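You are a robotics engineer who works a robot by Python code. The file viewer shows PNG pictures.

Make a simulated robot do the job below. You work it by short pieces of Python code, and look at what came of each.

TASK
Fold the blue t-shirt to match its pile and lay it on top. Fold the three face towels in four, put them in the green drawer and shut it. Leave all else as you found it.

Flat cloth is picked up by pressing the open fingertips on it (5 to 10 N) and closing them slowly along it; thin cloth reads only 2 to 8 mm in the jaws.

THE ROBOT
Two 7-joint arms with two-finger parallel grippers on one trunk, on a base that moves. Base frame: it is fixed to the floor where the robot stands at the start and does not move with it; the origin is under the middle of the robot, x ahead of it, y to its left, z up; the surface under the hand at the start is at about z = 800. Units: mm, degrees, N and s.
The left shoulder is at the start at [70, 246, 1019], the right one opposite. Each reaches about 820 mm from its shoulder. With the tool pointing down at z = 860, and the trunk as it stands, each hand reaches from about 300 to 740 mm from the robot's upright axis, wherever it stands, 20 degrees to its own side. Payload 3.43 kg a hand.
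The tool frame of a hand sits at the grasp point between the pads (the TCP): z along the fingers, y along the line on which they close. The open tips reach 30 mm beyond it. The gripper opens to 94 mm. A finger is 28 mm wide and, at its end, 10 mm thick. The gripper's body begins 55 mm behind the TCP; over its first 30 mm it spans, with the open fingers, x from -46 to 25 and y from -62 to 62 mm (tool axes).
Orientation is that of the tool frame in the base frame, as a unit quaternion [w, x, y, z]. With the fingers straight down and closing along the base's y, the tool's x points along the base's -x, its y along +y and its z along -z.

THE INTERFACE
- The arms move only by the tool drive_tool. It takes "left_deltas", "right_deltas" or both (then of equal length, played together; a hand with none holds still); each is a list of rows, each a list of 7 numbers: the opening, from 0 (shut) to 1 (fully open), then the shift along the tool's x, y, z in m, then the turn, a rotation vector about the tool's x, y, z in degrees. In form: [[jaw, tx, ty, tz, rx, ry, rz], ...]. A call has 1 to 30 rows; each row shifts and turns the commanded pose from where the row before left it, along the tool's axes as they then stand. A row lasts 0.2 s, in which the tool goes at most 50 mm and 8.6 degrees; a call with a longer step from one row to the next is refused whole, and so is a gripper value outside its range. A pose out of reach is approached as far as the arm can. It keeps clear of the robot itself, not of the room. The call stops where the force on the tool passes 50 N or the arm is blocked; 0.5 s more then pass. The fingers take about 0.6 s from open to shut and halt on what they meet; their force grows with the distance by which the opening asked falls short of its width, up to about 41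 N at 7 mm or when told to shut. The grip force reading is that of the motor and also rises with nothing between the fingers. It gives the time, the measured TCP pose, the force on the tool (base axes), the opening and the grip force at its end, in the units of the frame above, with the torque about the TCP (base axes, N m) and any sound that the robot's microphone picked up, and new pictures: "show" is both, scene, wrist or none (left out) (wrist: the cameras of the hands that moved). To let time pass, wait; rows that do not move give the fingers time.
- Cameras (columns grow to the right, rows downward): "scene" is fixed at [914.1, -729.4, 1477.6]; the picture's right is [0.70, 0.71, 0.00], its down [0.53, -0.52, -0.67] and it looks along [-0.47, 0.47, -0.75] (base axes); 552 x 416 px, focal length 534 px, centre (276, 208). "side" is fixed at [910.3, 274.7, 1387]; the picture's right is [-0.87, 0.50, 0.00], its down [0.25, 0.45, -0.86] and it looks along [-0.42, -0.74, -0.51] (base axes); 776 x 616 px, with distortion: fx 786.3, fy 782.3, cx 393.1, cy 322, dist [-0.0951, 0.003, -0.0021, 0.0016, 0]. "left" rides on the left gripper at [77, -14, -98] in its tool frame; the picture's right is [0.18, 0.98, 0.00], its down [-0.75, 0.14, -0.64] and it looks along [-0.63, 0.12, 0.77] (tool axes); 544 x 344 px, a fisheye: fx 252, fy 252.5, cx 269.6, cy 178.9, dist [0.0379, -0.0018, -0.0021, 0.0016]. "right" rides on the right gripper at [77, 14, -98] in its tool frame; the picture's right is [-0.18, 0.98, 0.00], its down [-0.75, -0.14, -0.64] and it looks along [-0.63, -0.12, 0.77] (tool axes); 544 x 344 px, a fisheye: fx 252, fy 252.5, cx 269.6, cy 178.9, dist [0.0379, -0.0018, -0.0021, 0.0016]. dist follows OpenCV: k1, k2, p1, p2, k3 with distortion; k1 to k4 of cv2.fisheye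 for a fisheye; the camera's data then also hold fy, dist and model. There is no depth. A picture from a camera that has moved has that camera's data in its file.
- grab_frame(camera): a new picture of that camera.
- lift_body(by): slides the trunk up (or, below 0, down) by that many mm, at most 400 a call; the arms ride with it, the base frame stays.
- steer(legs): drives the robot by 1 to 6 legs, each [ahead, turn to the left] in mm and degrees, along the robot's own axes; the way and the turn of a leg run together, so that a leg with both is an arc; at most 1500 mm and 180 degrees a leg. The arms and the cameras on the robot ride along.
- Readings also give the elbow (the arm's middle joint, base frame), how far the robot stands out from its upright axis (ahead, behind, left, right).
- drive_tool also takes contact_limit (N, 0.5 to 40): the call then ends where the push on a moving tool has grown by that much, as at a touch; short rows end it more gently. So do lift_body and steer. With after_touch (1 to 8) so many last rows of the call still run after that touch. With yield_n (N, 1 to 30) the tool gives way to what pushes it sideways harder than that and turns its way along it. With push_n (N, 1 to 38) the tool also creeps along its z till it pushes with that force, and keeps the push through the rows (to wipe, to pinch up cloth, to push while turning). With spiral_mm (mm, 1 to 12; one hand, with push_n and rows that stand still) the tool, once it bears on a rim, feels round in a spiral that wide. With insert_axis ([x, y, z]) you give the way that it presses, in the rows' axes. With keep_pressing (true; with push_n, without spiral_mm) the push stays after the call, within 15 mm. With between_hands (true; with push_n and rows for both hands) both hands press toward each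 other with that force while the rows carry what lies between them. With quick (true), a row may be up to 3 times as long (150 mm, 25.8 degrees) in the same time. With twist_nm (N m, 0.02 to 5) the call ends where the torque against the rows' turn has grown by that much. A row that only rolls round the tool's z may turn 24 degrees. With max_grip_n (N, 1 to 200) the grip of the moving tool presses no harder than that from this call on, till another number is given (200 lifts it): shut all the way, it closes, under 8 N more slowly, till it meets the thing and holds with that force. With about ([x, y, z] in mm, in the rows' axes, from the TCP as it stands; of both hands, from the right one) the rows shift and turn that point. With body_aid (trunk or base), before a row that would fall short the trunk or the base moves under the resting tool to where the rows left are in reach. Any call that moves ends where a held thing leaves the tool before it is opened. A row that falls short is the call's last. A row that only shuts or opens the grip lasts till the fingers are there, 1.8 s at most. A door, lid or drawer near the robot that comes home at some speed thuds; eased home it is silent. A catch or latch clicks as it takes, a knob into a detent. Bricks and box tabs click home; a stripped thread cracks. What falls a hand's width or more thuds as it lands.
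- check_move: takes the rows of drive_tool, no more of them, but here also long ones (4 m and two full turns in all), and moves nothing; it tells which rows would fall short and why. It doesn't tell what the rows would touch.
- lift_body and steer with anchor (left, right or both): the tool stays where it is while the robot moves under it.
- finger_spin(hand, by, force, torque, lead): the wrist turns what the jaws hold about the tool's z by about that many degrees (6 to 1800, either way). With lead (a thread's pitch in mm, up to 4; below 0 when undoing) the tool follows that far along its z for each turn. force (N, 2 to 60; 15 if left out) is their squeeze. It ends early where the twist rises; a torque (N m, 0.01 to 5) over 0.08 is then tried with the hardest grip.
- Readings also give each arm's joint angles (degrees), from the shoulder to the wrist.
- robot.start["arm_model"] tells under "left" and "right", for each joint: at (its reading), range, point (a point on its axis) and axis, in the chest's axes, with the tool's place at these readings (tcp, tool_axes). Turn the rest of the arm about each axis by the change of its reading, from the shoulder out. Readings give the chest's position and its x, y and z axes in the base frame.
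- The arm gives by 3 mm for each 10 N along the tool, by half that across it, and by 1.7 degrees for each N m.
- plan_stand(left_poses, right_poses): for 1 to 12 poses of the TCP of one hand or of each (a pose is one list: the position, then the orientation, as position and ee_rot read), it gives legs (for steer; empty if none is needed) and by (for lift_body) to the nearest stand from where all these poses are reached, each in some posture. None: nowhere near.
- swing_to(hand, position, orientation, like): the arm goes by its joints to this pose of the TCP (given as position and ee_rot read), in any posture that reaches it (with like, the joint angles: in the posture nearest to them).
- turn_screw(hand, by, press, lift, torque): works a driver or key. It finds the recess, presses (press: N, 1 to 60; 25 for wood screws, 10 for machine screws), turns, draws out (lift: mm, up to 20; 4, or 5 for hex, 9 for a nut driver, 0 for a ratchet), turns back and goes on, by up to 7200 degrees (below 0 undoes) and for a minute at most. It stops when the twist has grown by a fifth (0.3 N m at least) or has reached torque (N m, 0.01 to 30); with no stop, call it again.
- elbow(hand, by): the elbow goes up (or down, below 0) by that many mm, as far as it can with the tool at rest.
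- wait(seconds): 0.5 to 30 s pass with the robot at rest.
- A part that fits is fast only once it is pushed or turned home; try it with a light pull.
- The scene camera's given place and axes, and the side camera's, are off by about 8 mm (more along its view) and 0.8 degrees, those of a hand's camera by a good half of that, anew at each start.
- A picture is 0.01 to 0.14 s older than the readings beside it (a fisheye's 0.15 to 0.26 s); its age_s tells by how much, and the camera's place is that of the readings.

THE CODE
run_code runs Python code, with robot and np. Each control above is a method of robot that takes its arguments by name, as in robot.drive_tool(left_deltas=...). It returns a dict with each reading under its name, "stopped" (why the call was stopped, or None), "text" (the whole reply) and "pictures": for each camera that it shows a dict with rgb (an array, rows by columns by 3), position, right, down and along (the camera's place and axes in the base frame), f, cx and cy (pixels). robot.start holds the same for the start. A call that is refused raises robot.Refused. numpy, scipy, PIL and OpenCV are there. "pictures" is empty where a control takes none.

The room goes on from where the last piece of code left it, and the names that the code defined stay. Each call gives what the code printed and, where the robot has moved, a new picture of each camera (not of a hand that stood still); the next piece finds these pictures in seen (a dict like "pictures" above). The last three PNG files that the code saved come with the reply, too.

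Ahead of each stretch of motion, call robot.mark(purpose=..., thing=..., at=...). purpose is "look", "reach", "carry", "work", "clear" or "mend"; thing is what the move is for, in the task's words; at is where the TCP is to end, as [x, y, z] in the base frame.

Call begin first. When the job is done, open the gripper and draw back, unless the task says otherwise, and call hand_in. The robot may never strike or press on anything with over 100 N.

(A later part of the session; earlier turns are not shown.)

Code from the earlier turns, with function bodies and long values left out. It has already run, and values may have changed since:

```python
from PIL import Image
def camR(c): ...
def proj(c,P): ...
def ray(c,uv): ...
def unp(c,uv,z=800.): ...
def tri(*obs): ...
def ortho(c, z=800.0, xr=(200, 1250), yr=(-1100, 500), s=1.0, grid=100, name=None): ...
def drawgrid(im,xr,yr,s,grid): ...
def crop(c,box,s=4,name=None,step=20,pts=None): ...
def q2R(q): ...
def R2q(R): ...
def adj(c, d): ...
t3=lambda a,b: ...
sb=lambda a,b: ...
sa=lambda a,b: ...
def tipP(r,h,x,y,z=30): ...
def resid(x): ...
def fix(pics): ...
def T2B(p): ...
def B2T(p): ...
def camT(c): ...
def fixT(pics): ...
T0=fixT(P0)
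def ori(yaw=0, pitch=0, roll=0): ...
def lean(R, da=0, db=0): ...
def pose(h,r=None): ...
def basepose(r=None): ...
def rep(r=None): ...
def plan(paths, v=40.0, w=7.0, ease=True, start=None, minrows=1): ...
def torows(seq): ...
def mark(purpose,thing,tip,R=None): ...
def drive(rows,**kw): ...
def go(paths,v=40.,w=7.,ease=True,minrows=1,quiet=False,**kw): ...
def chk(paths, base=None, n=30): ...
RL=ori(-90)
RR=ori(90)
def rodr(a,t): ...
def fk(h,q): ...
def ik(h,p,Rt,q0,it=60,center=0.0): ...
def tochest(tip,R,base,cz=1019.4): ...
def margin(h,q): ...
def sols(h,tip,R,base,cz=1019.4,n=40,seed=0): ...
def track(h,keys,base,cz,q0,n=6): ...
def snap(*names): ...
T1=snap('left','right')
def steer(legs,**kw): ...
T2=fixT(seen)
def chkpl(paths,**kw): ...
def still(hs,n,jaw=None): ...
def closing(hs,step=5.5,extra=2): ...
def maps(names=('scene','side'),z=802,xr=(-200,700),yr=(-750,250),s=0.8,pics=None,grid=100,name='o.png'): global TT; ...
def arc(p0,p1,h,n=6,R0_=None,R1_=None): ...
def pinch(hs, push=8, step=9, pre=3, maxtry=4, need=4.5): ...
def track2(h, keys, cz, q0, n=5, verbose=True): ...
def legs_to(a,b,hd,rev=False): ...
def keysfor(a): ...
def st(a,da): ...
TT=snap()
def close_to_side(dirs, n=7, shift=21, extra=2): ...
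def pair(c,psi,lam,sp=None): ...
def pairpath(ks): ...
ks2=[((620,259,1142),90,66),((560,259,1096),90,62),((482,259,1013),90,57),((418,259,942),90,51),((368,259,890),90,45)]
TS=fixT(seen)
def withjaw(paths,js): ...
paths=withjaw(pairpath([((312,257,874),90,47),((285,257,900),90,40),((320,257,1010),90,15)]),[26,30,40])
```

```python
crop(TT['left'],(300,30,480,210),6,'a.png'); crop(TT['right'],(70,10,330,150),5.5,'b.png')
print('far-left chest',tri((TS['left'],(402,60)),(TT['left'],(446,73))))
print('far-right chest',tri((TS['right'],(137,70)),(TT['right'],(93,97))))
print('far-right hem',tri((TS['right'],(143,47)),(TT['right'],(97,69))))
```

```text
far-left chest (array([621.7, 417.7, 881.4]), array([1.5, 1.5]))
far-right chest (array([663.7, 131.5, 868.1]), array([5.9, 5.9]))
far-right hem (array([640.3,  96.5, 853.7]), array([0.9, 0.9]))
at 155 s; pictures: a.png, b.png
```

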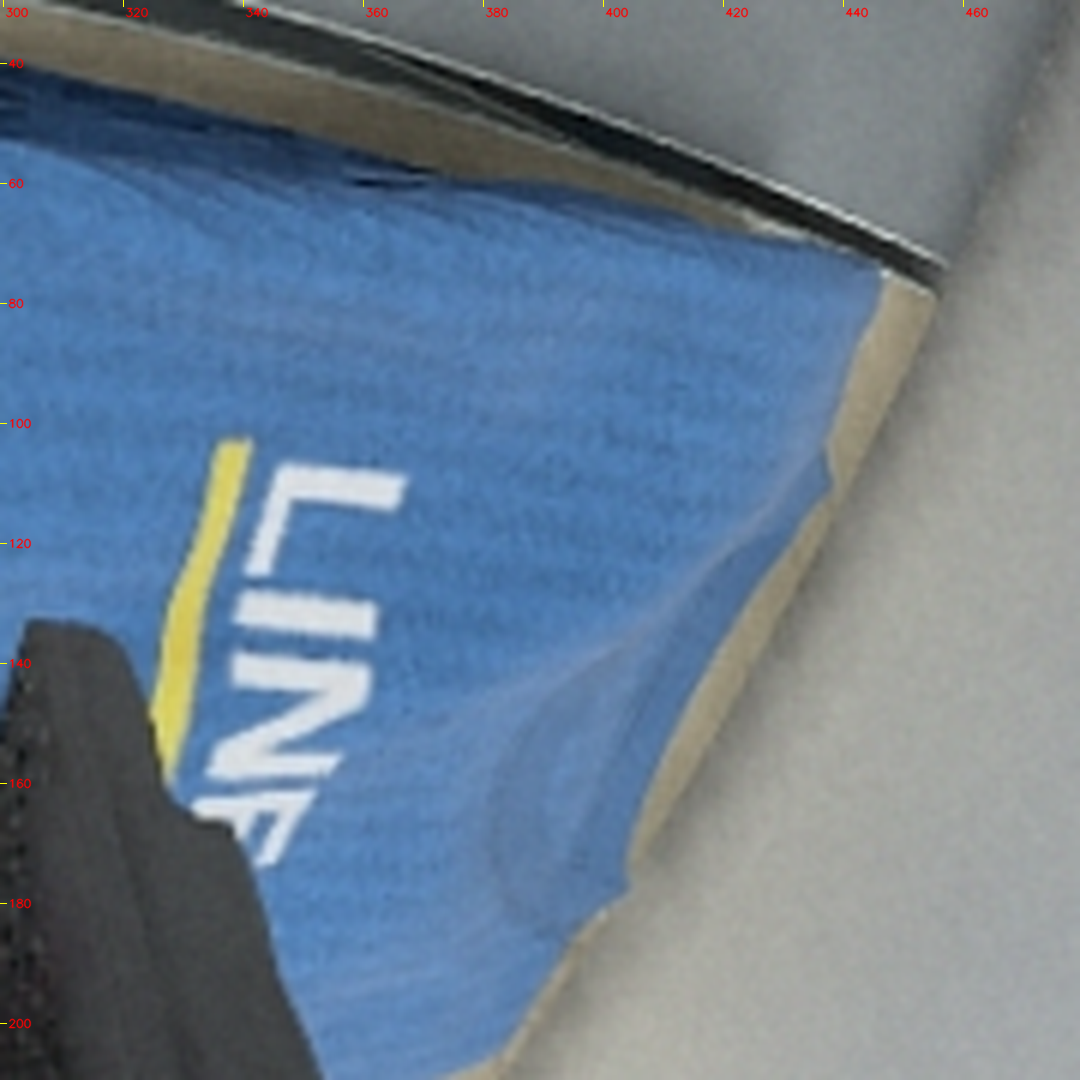

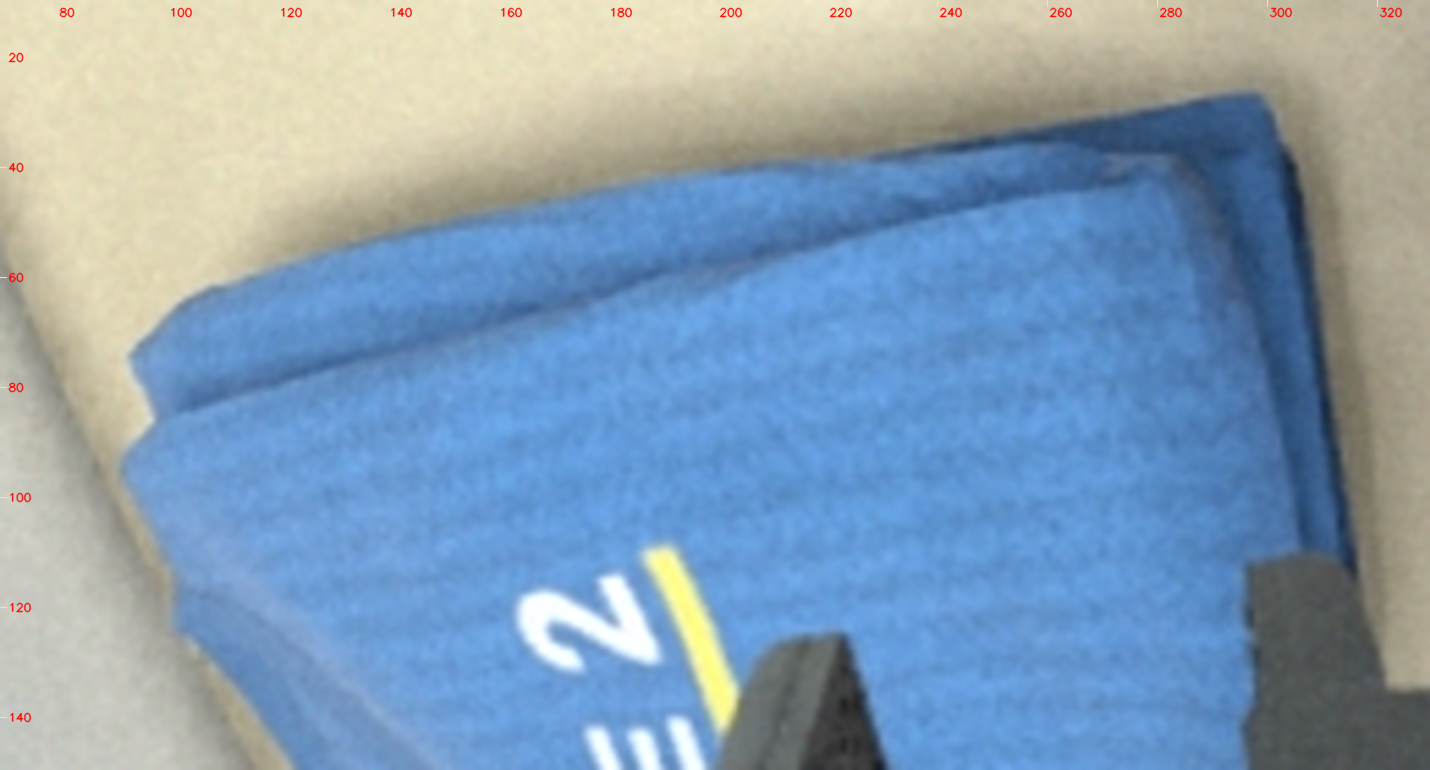

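```python
for n,a,b,c in [('green',(492.5,270),(317,238),(477,236)),('yellow',(507.5,272.5),None,(490,240)),('red',(514,257),None,(493,213)),('tin',(523,253),None,(503,211))]:
    o=[(T0['right'],a),(T2['left'],c)]+([(T1['left'],b)] if b else []); print(n,tri(*o))
RLp=lean(RL,36); RRp=lean(RR,36)
approach={'left':[((470,415,985),lean(RL,28),10),((585,442,915),RLp,0),((598,442,860),RLp,0)],'right':[((470,105,985),lean(RR,28),10),((585,70,915),RRp,0),((598,70,857),RRp,0)]}
push={'left':[((598,402,859),RLp,0)],'right':[((598,114,858),RRp,0)]}
chkpl({h:approach[h]+push[h] for h in push})
```

```text
green (array([523.2, 501.2, 850.5]), array([ 8.7, 22.3, 14.6]))
yellow (array([598.6, 707.3, 832.6]), array([1.7, 1.7]))
red (array([430.7, 520.4, 852.6]), array([5.4, 5.4]))
tin (array([417.7, 575.4, 850.7]), array([3.7, 3.7]))
12 every row is in reach
at 155 s; pictures: scene, side
```

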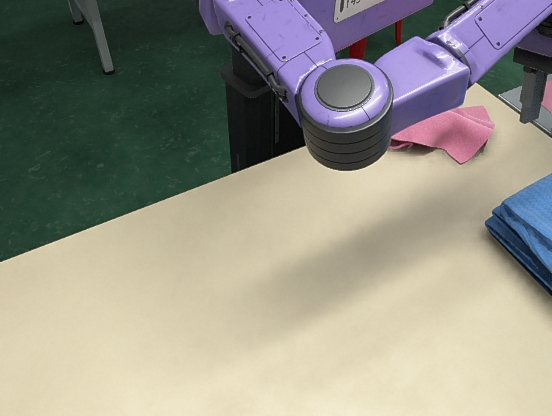

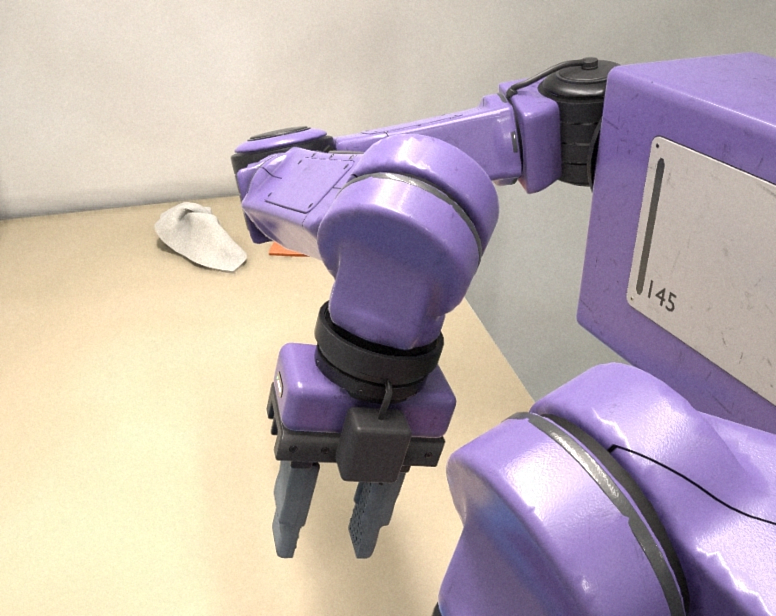

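```python
RLp=lean(RL,31); RRp=lean(RR,33)
approach={'left':[((470,415,985),lean(RL,25),10),((585,442,915),RLp,0),((598,442,860),RLp,0)],'right':[((470,105,985),lean(RR,26),10),((585,70,915),RRp,0),((598,70,856),RRp,0)]}
push={'left':[((598,401,858),RLp,0)],'right':[((598,115,857),RRp,0)]}
chkpl({h:approach[h]+push[h] for h in push})
mark('work','blue t-shirt',(598,401,858))
r=go(approach,v=36)
r=go(push,v=9,contact_limit=6)
```

```text
12 every row is in reach
t 157.5 stopped None base [-114.5   69.9   11.1] chest z 1167.8
  left tip [597.8 441.8 859.8] z [ 0.51 -0.   -0.86] yaw -89.8 w 0.0 gf 32.3 F [ 0.2 -1.3 -1. ] elb [ 160.  460. 1131.] q [84, 23, 76, 43, -74, -52, -65]
  right tip [597.7  70.5 855.1] z [ 0.54 -0.   -0.84] yaw 89.7 w 0.0 gf 30.6 F [0.8 5.7 1.6] elb [ 260. -184. 1037.] q [60, 20, 117, 70, -123, -88, -7]
   ["left joints allow a turn about the tool's z of: [100.0, -270.0]", "right joints allow a turn about the tool's z of: [190.0, -170.0]"]
  rows 12 err {'left': array([-0.2, -0.2, -0.2]), 'right': array([-0.3,  0.5, -0.9])}
t 159.9 stopped stopped in row 7 (right hand): the force on the tool changed by as much as was asked; the commanded pose now lies on the row's line, as far along as the tool got base [-114.5   69.9   11.1] chest z 1167.8
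  left tip [597.4 412.1 859.6] z [ 0.51  0.   -0.86] yaw -89.9 w 0.0 gf 32.1 F [0.4 1.2 0.9] elb [ 163.  454. 1137.] q [85, 21, 73, 46, -76, -51, -59]
  right tip [598.  103.  856.3] z [ 0.54 -0.   -0.84] yaw 90.3 w 0.0 gf 30.9 F [-0.1 -1.9  0. ] elb [ 265. -156. 1046.] q [62, 15, 114, 64, -123, -87, -6]
   ["left joints allow a turn about the tool's z of: [110.0, -240.0]", "right joints allow a turn about the tool's z of: [190.0, -170.0]", "stopped in row 7 (right hand): the force on the tool changed by as much as was asked; the commanded pose now lies on the row's line, as far along as the tool got"]
  rows 7 err {'left': array([-0.6, 11.1,  1.6]), 'right': array([  0. , -12. ,  -0.7])}
at 160 s; pictures: scene, right, left, side
```

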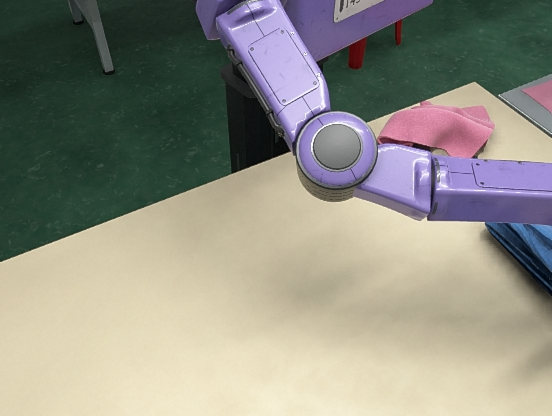

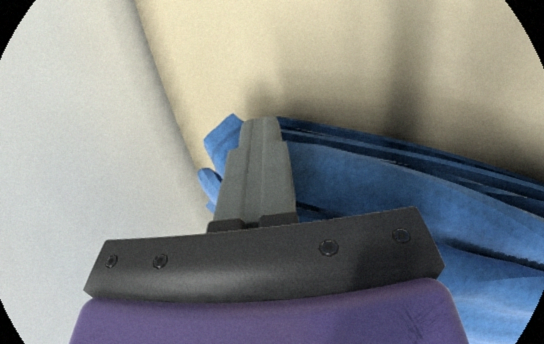

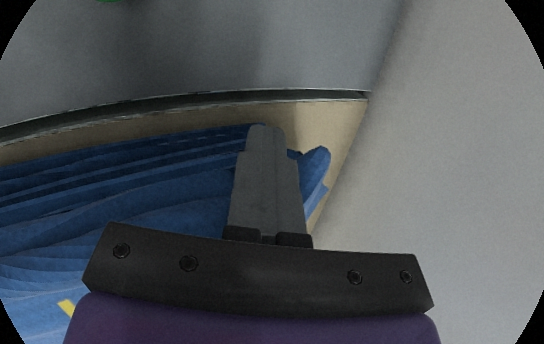

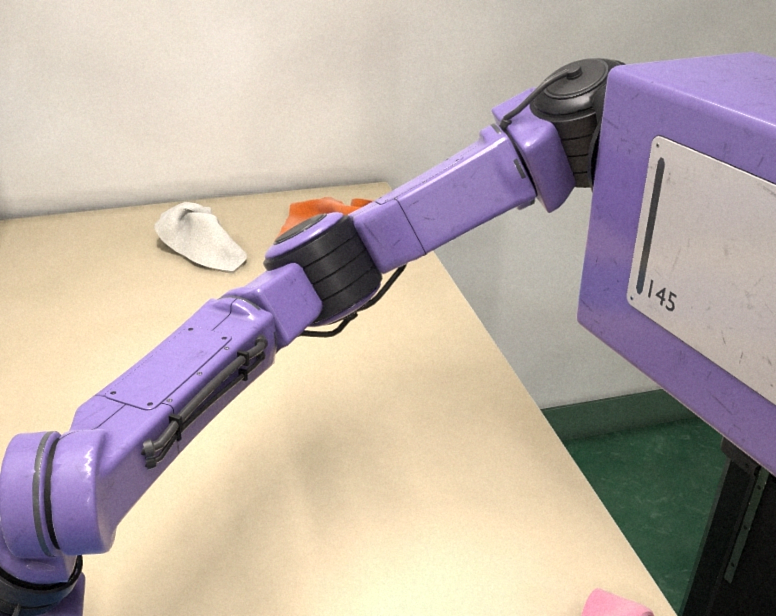

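```python
r=go({'left':[((597,412,868),RLp,0),((597,400,869),RLp,0)],'right':[((598,102,865),RRp,0),((598,117,866),RRp,0)]},v=7,contact_limit=6)
mark('clear','blue t-shirt',(470,400,1040))
paths={'left':[((596,428,872),RLp,0),((570,432,940),lean(RL,27),10),((470,395,1040),lean(RL,10),30)],'right':[((597,88,869),RRp,0),((570,85,940),lean(RR,28),10),((470,125,1040),lean(RR,10),30)]}
r=go(paths,v=30)
maps(('left','right'),z=868,xr=(270,720),yr=(50,470),s=1.8,grid=50)
```

```text
t 161.8 stopped None base [-114.5   69.9   11.1] chest z 1167.8
  left tip [597.5 400.5 867.7] z [ 0.52  0.   -0.86] yaw -89.9 w 0.0 gf 31.8 F [-0.1  0.5  0.1] elb [ 165.  453. 1144.] q [87, 21, 72, 48, -76, -52, -56]
  right tip [597.6 117.4 866.9] z [ 0.54  0.   -0.84] yaw 90.2 w 0.0 gf 30.3 F [-0.5 -1.4  1.9] elb [ 268. -146. 1053.] q [64, 13, 113, 63, -122, -88, -5]
   ["left joints allow a turn about the tool's z of: [110.0, -280.0]", "right joints allow a turn about the tool's z of: [190.0, -170.0]"]
  rows 5 err {'left': array([ 0.5,  0.5, -1.3]), 'right': array([-0.4,  0.4,  0.9])}
t 164.5 stopped None base [-114.5   69.9   11.1] chest z 1168.3
  left tip [ 469.8  395.2 1039.9] z [ 0.17 -0.   -0.99] yaw -90.1 w 28.3 gf 0.2 F [0.6 0.9 0. ] elb [ 115.  508. 1248.] q [110, 35, 73, 73, -47, -97, -36]
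  right tip [ 470.3  125.5 1039.4] z [ 0.17  0.   -0.99] yaw 89.8 w 31.0 gf 0.0 F [ 0.  -2.   0.1] elb [ 291. -159. 1145.] q [83, 16, 115, 77, -61, -136, 27]
   ["left joints allow a turn about the tool's z of: [150.0, -260.0]", "right joints allow a turn about the tool's z of: [210.0, -210.0]"]
  rows 10 err {'left': array([-0.2,  0.2, -0.1]), 'right': array([ 0.3,  0.5, -0.6])}
at 165 s; pictures: scene, right, left, side, o.png
```

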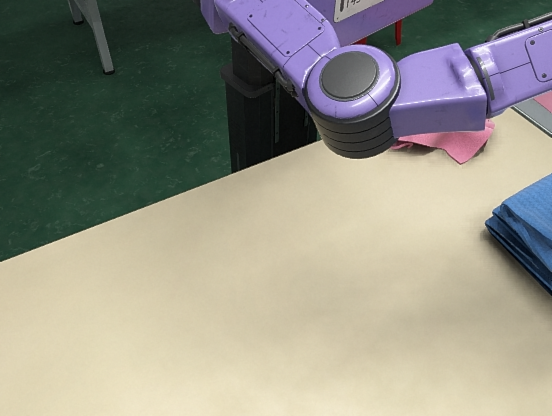

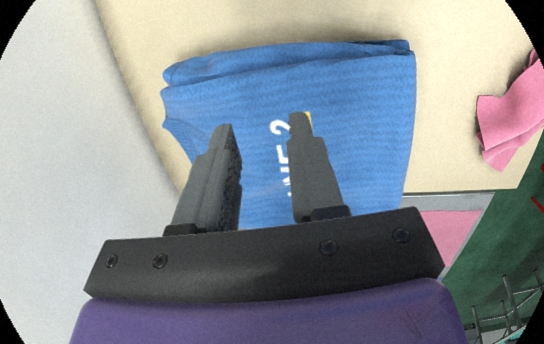

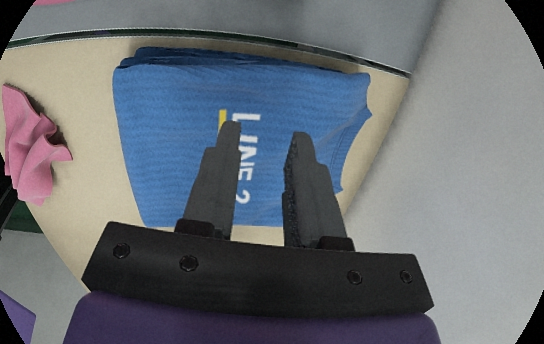

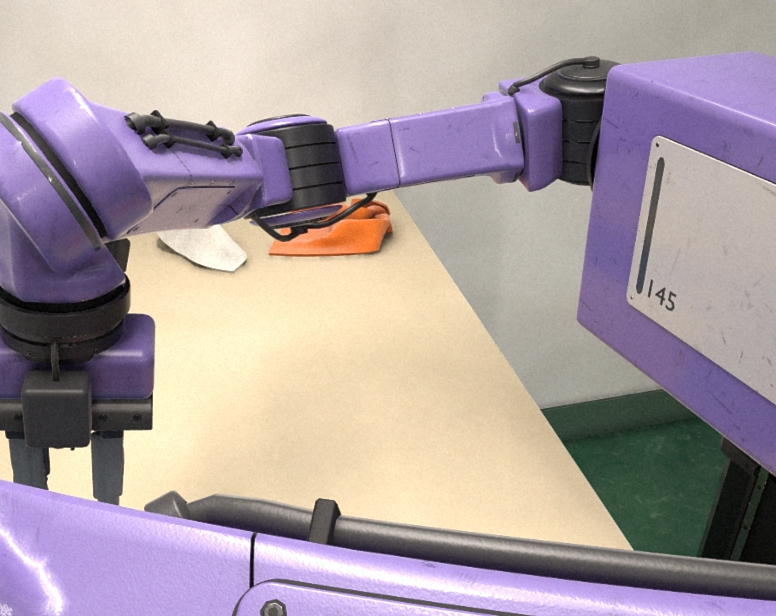

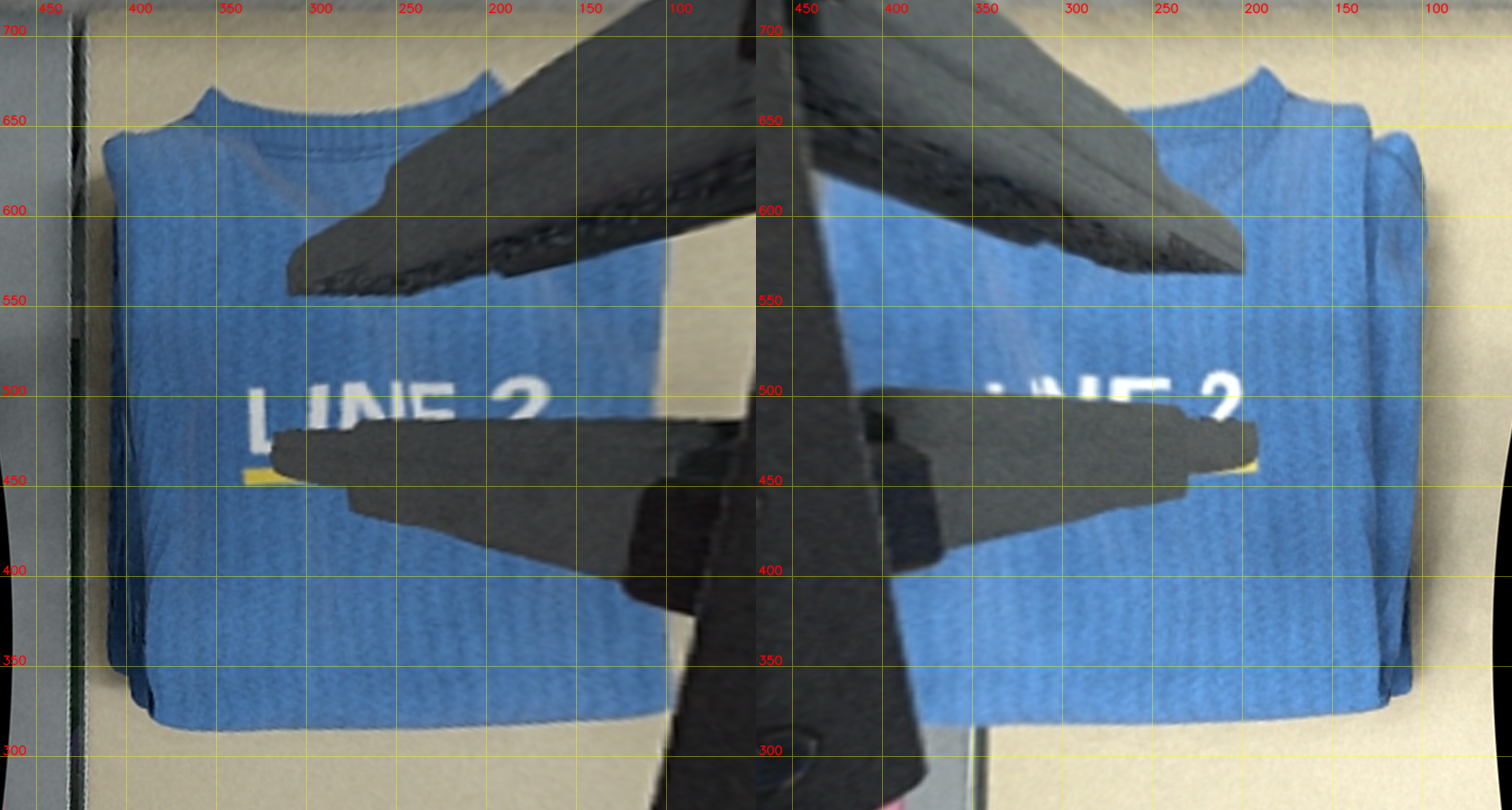

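```python
TP=TT
crop(T0['left'],(230,0,420,160),6,'a.png'); crop(T0['scene'],(365,90,505,175),9,'b.png')
Image.fromarray(np.hstack([crop(TP['left'],(0,75,85,215),6),crop(TP['right'],(465,40,544,180),6),crop(T2['left'],(455,50,530,190),6)])).save('c.png')
```

```text
at 165 s; pictures: a.png, b.png, c.png
```

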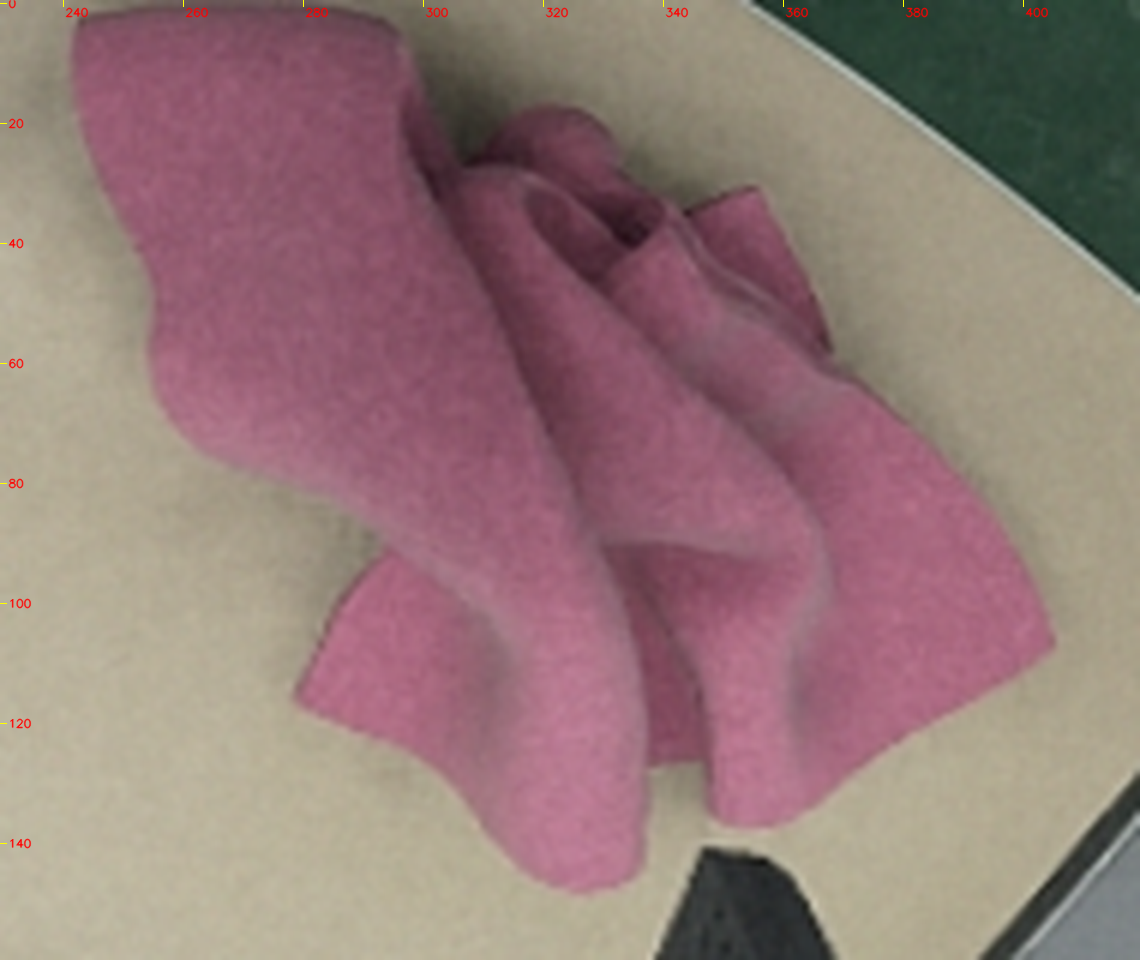

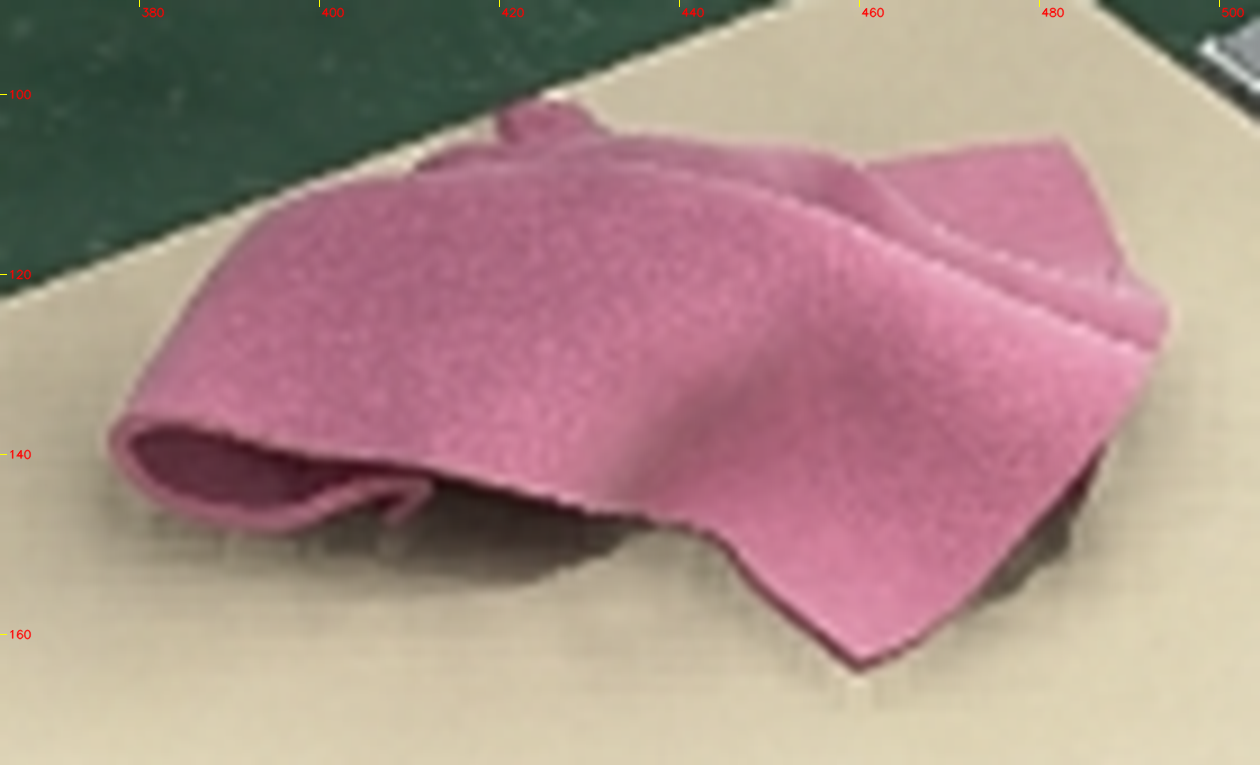

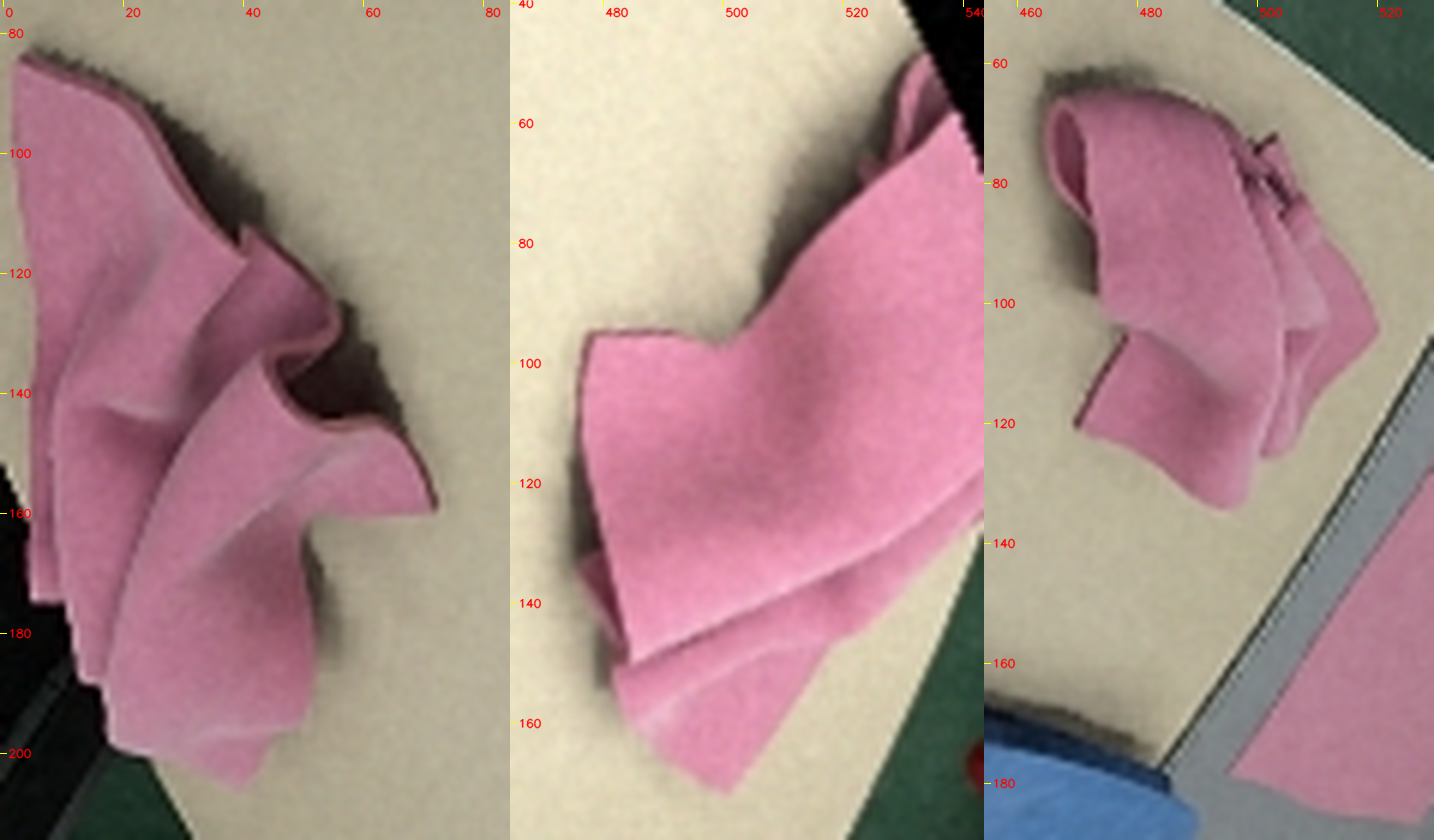

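```python
print('A',tri((T0['left'],(278.5,115)),(T0['scene'],(460,163)),(TP['left'],(71.5,159.5)),(TP['right'],(475,95))))
print('B',tri((T0['left'],(405,107)),(T0['scene'],(482.5,105)),(TP['left'],(3,84)),(TP['right'],(499,171))))
ims=[ortho(c,z=805,xr=(-10,240),yr=(80,400),s=2.3,grid=50) for c in (T0['left'],T1['left'],T0['scene'],TP['left'])]
Image.fromarray(np.vstack([np.hstack(ims[:2]),np.hstack(ims[2:])])).save('o.png')
```

```text
A (array([183.3, 200.1, 802.2]), array([0.8, 2. , 3.3, 5.6]))
B (array([ 79.9, 355.3, 807.2]), array([0.7, 2.5, 1.4, 3.3]))
at 165 s; pictures: o.png
```

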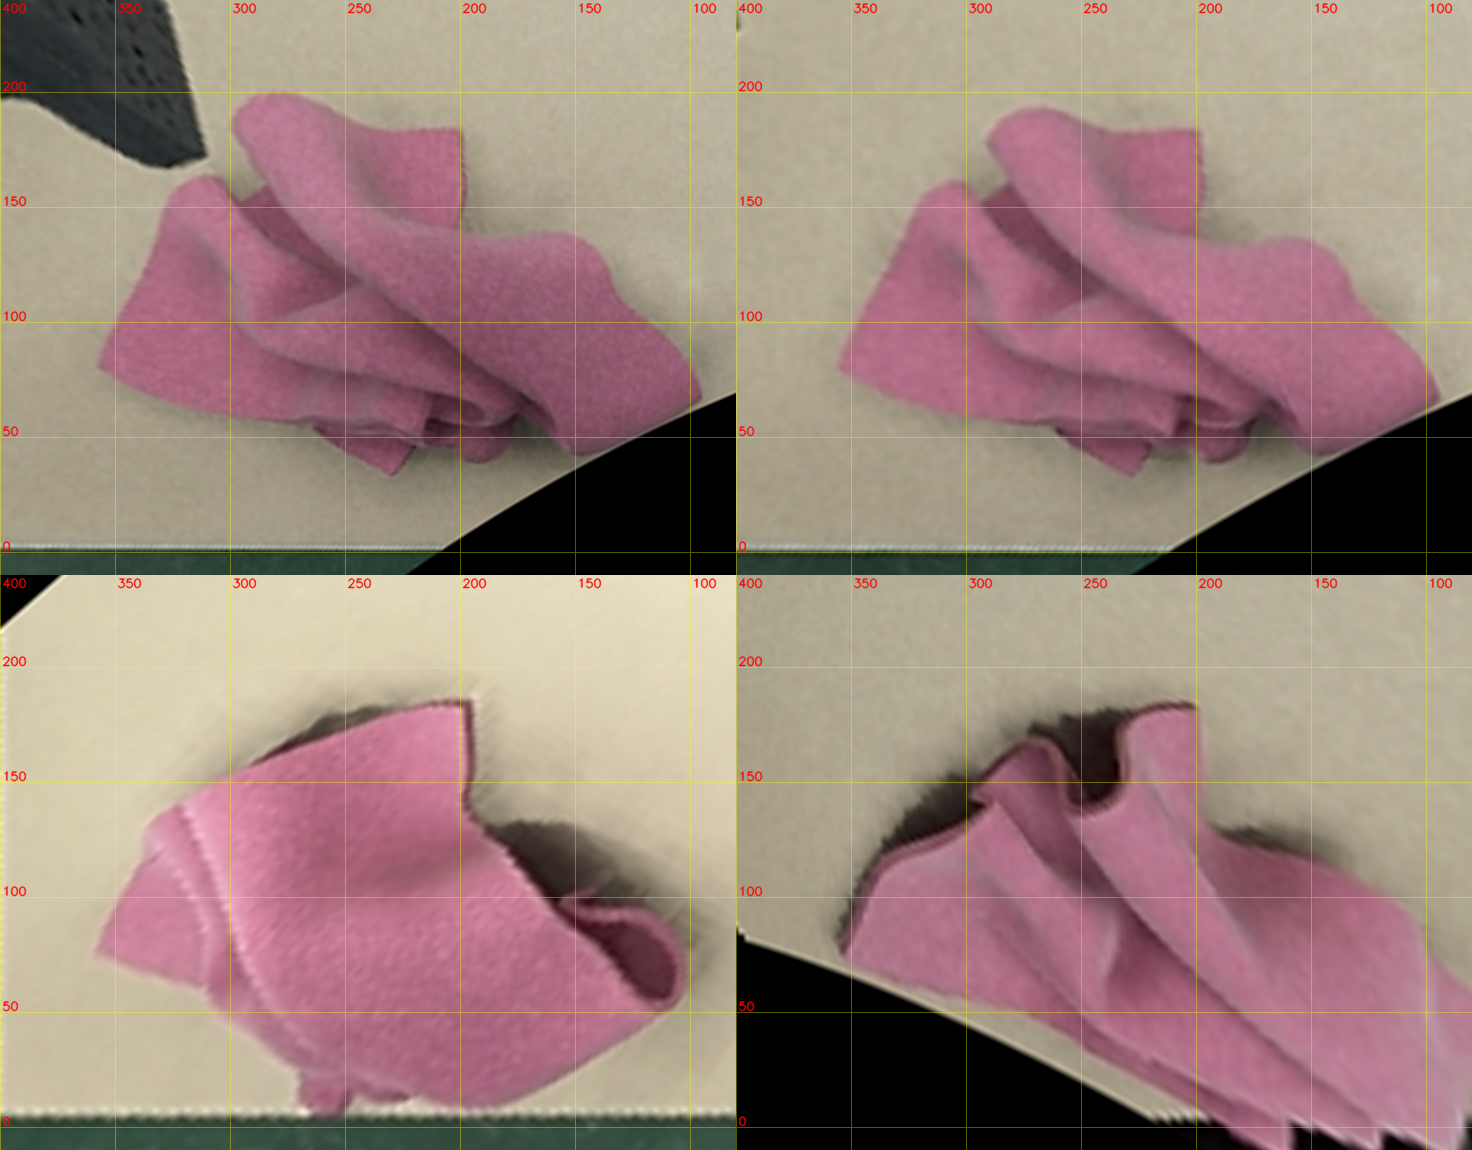

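```python
mark('reach','pink face towel',(92,320,808))
r=steer([[-185,0]])
RA=ori(90,17); RB=ori(-25,17)
paths={'left':[((150,335,940),ori(-45,12),38),((88,322,852),RB,38)],'right':[((190,150,950),ori(90,10),38),((157,214,858),RA,38)]}
chkpl(paths)
r=go(paths)
maps(('left','right'),z=805,xr=(-10,240),yr=(80,400),s=2.3,grid=50)
```

```text
t 166.7 stopped None base [-296.1   33.5   11.4] chest z 1168.3
  left tip [ 289.5  359.6 1039.1] z [ 0.17  0.   -0.98] yaw -90.0 w 28.3 gf 0.1 F [0.3 0.9 0.3] elb [ -66.  473. 1248.] q [110, 35, 73, 73, -48, -97, -36]
  right tip [ 290.3   90.1 1038.6] z [ 0.17  0.   -0.99] yaw 89.8 w 31.0 gf 0.0 F [ 0.1 -1.8  0.9] elb [ 110. -194. 1145.] q [83, 16, 115, 77, -61, -136, 27]
12 every row is in reach
t 169.8 stopped None base [-296.1   33.5   11.4] chest z 1168.1
  left tip [ 87.2 321.7 852.8] z [ 0.27 -0.12 -0.96] yaw -25.0 w 38.4 gf 0.1 F [0.  0.3 1.2] elb [-194.  566. 1191.] q [107, 67, 52, 128, -91, -62, 46]
  right tip [156.2 213.3 858.4] z [ 0.    0.29 -0.96] yaw 89.9 w 37.0 gf 0.0 F [ 0.5 -1.8  1. ] elb [  62. -168. 1011.] q [55, 9, 114, 88, -90, -105, 21]
   ["left joints allow a turn about the tool's z of: [210.0, -120.0]", "right joints allow a turn about the tool's z of: [150.0, -190.0]"]
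  rows 12 err {'left': array([-0.8, -0.3,  0.8]), 'right': array([-0.8, -0.7,  0.4])}
at 170 s; pictures: scene, right, left, side, o.png
```

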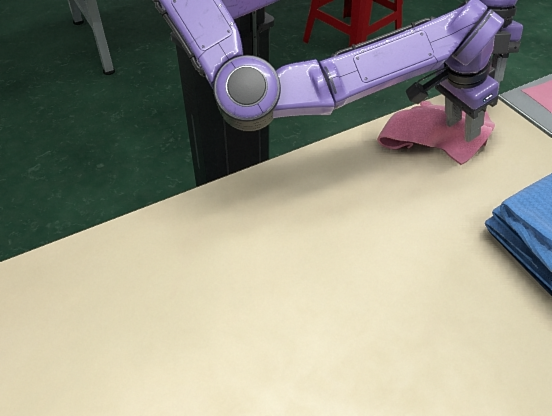

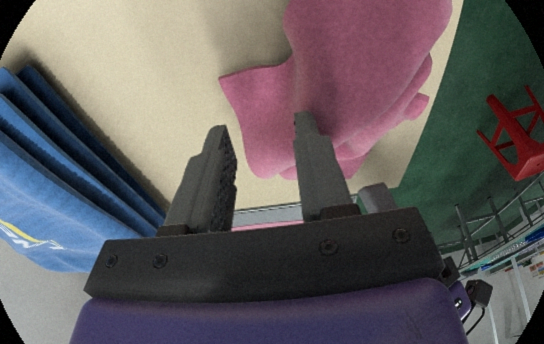

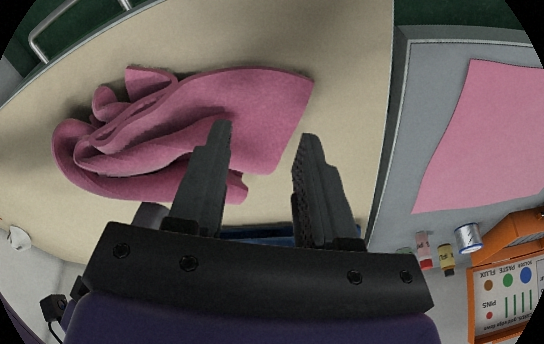

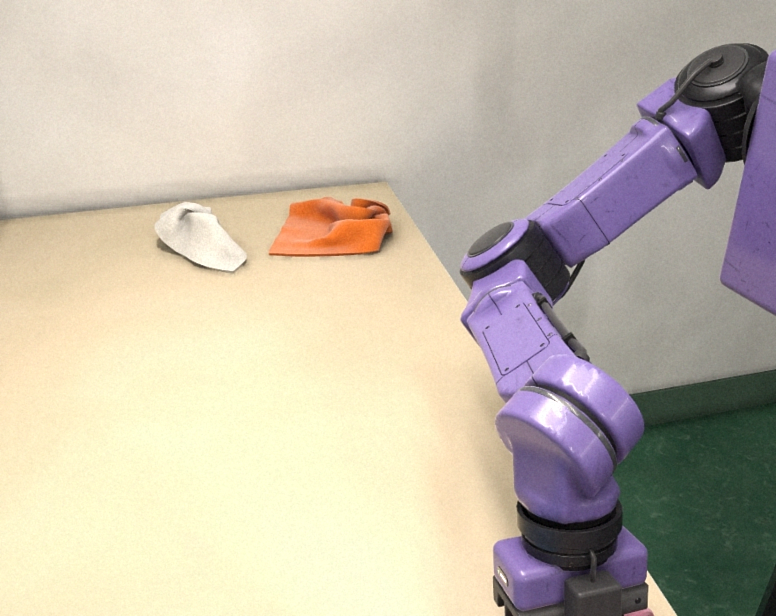

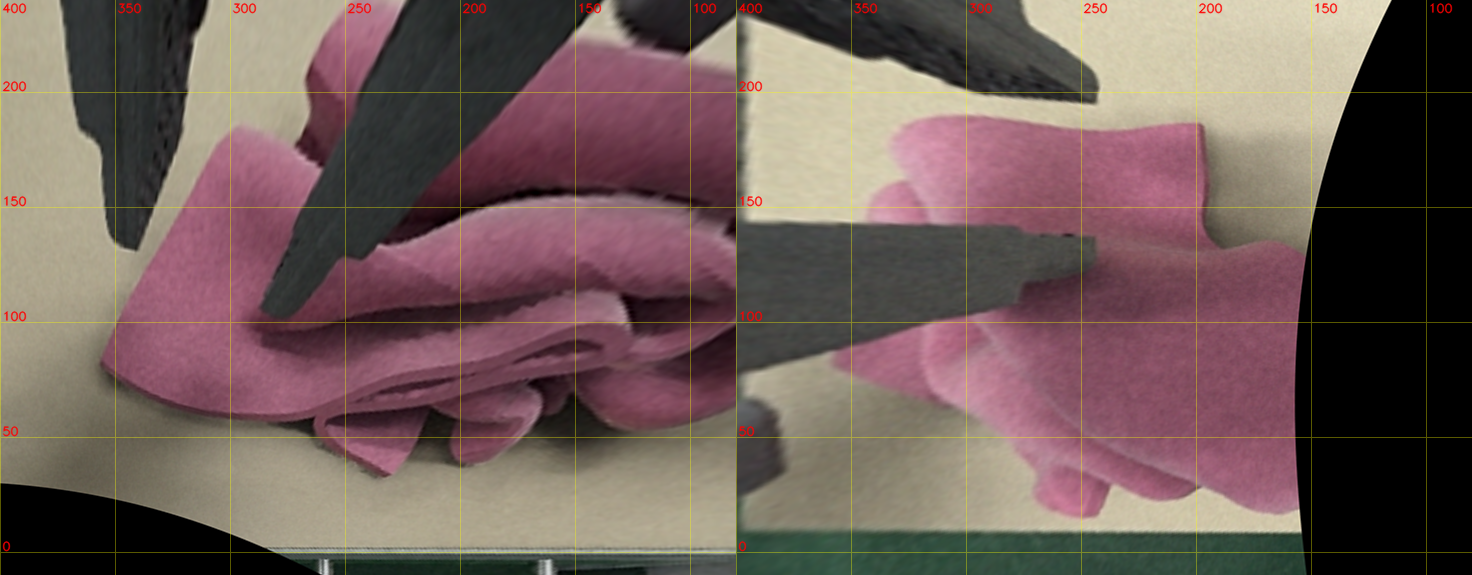

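```python
r=go({'left':[((89,320,812),RB,38)],'right':[((157,219,812),RA,38)]},v=22,quiet=True)
mark('work','pink face towel',(89,320,807))
r=pinch(['left','right'],push=9)
```

```text
press {'left': (2.3, np.float64(807.5)), 'right': (2.2, np.float64(807.2))}
  press {'left': (5.8, np.float64(806.9)), 'right': (5.2, np.float64(806.6))}
t 180.5 stopped None base [-296.1   33.5   11.4] chest z 1167.8
  left tip [ 89.6 317.8 806.7] z [ 0.26 -0.13 -0.96] yaw -25.3 w 6.7 gf 5.0 F [-0.4  0.8  8.8] elb [-170.  559. 1180.] q [102, 62, 49, 124, -99, -55, 47]
  right tip [156.4 222.1 806.7] z [ 0.01  0.3  -0.95] yaw 90.1 w 3.6 gf 36.1 F [ 1.5 -1.7  8.5] elb [  50. -162.  994.] q [51, 8, 112, 82, -97, -96, 14]
   ['left_mean force: [-0.29, 1.02, 8.95]', 'right_mean force: [0.74, -2.25, 8.49]', "left joints allow a turn about the tool's z of: [220.0, -120.0]", "right joints allow a turn about the tool's z of: [160.0, -180.0]"]
at 181 s; pictures: scene, right, left, side
```

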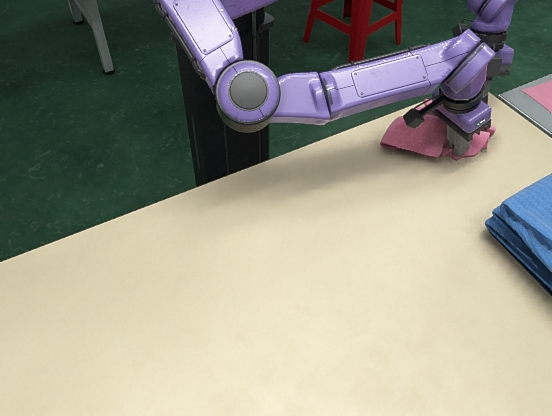

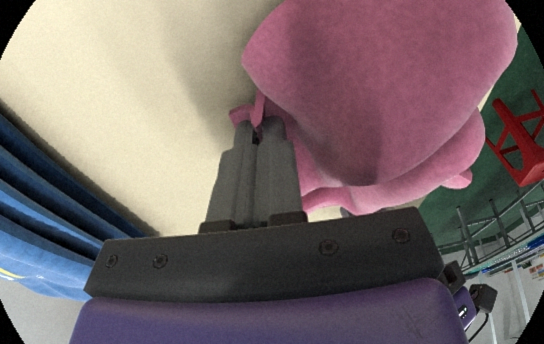

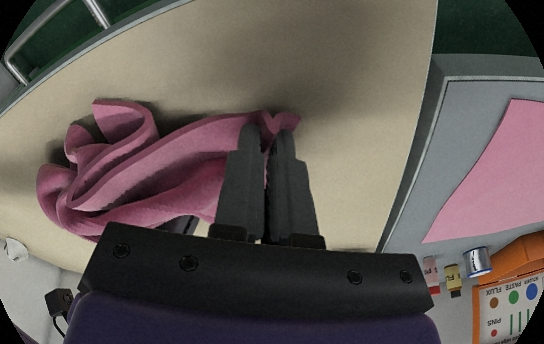

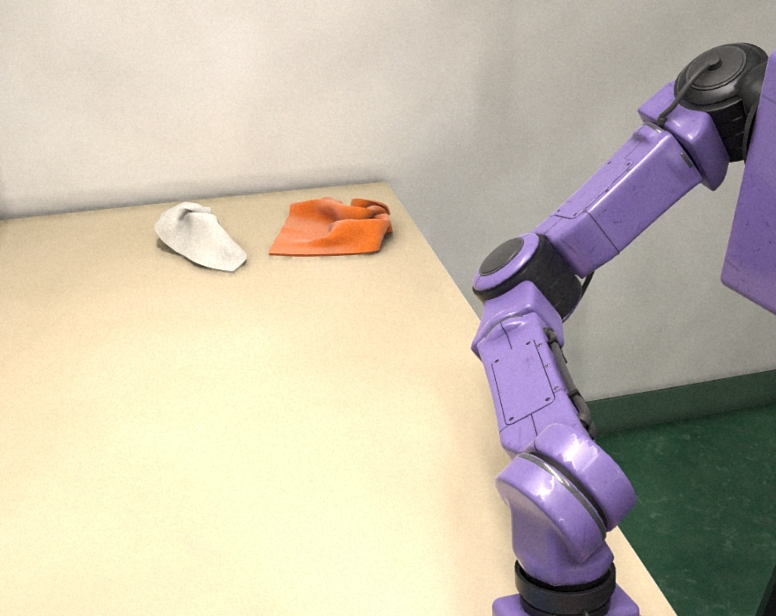

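```python
paths={'left':[((100,315,880),ori(-45,14)),((165,240,1020),ori(-80,5)),((190,180,1125),RL)],'right':[((165,175,880),ori(90,14)),((185,45,1020),ori(90,5)),((190,-40,1125),RR)]}
chkpl(paths,v=35)
mark('carry','pink face towel',(190,180,1125))
r=go(paths,v=35)
```

```text
14 every row is in reach
t 184.0 stopped None base [-296.1   33.5   11.4] chest z 1167.8
  left tip [ 192.   180.6 1121.2] z [ 0.  0. -1.] yaw -89.9 w 3.8 gf 40.5 F [-0.2  1.2 -0.3] elb [ -59.  403. 1324.] q [125, 20, 72, 82, -22, -110, -8]
  right tip [ 193.1  -37.4 1121.9] z [-0.01 -0.01 -1.  ] yaw 90.1 w 3.6 gf 35.7 F [-0.  -2.6  0.1] elb [  75. -326. 1223.] q [102, 43, 104, 101, -20, -143, 39]
   ["left joints allow a turn about the tool's z of: [210.0, -230.0]", "right joints allow a turn about the tool's z of: [220.0, -230.0]"]
  rows 14 err {'left': array([ 2. ,  0.6, -3.8]), 'right': array([ 3.1,  2.6, -3.1])}
at 184 s; pictures: scene, right, left, side
```

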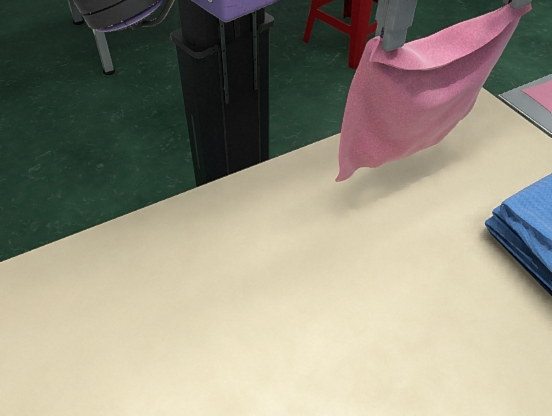

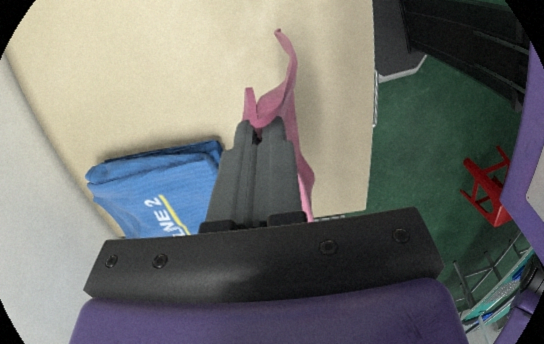

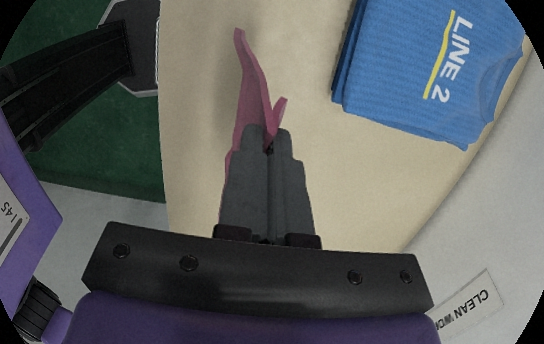

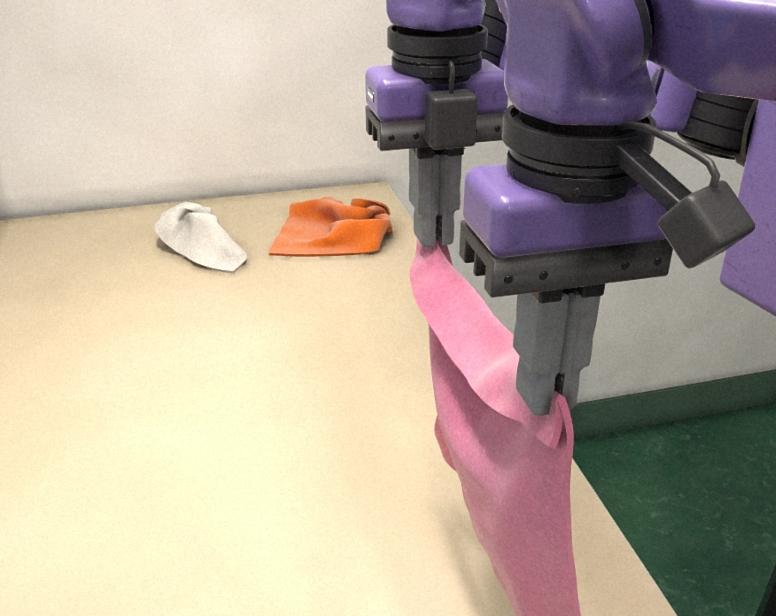

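```python
TS=fixT(seen)
print('low right',tri((TS['scene'],(336,181)),(TS['right'],(278,29))))
print('low left',tri((TS['left'],(238,28)),(TS['scene'],(440,141))))
def onplane_a(c,uv,a):
    d=ray(c,uv)[0]; p=np.asarray(c['position']); return (p+d*(a-p[0])/d[0]).round(0)
print([onplane_a(TS['scene'],p,190) for p in [(336,181),(368,41),(440,141),(531,6)]])
print('top right',tri((TS['scene'],(370,58)),(TS['right'],(249,88))),'top left',tri((TS['left'],(284,98)),(TS['side'],(556,446))))
crop(TS['scene'],(320,0,552,200),6,'a.png')
```

```text
low right (array([169.7, -73.5, 879.9]), array([0.8, 0.8]))
low left (array([134.3, 200.6, 814.7]), array([8.9, 8.9]))
[array([190., -91., 907.]), array([ 190.,  -72., 1133.]), array([190., 114., 899.]), array([ 190.,  217., 1106.])]
top right (array([ 196.7,  -69.1, 1113.4]), array([1., 1.])) top left (array([ 198.6,  208.3, 1110.8]), array([1.2, 1.2]))
at 184 s; pictures: a.png
```

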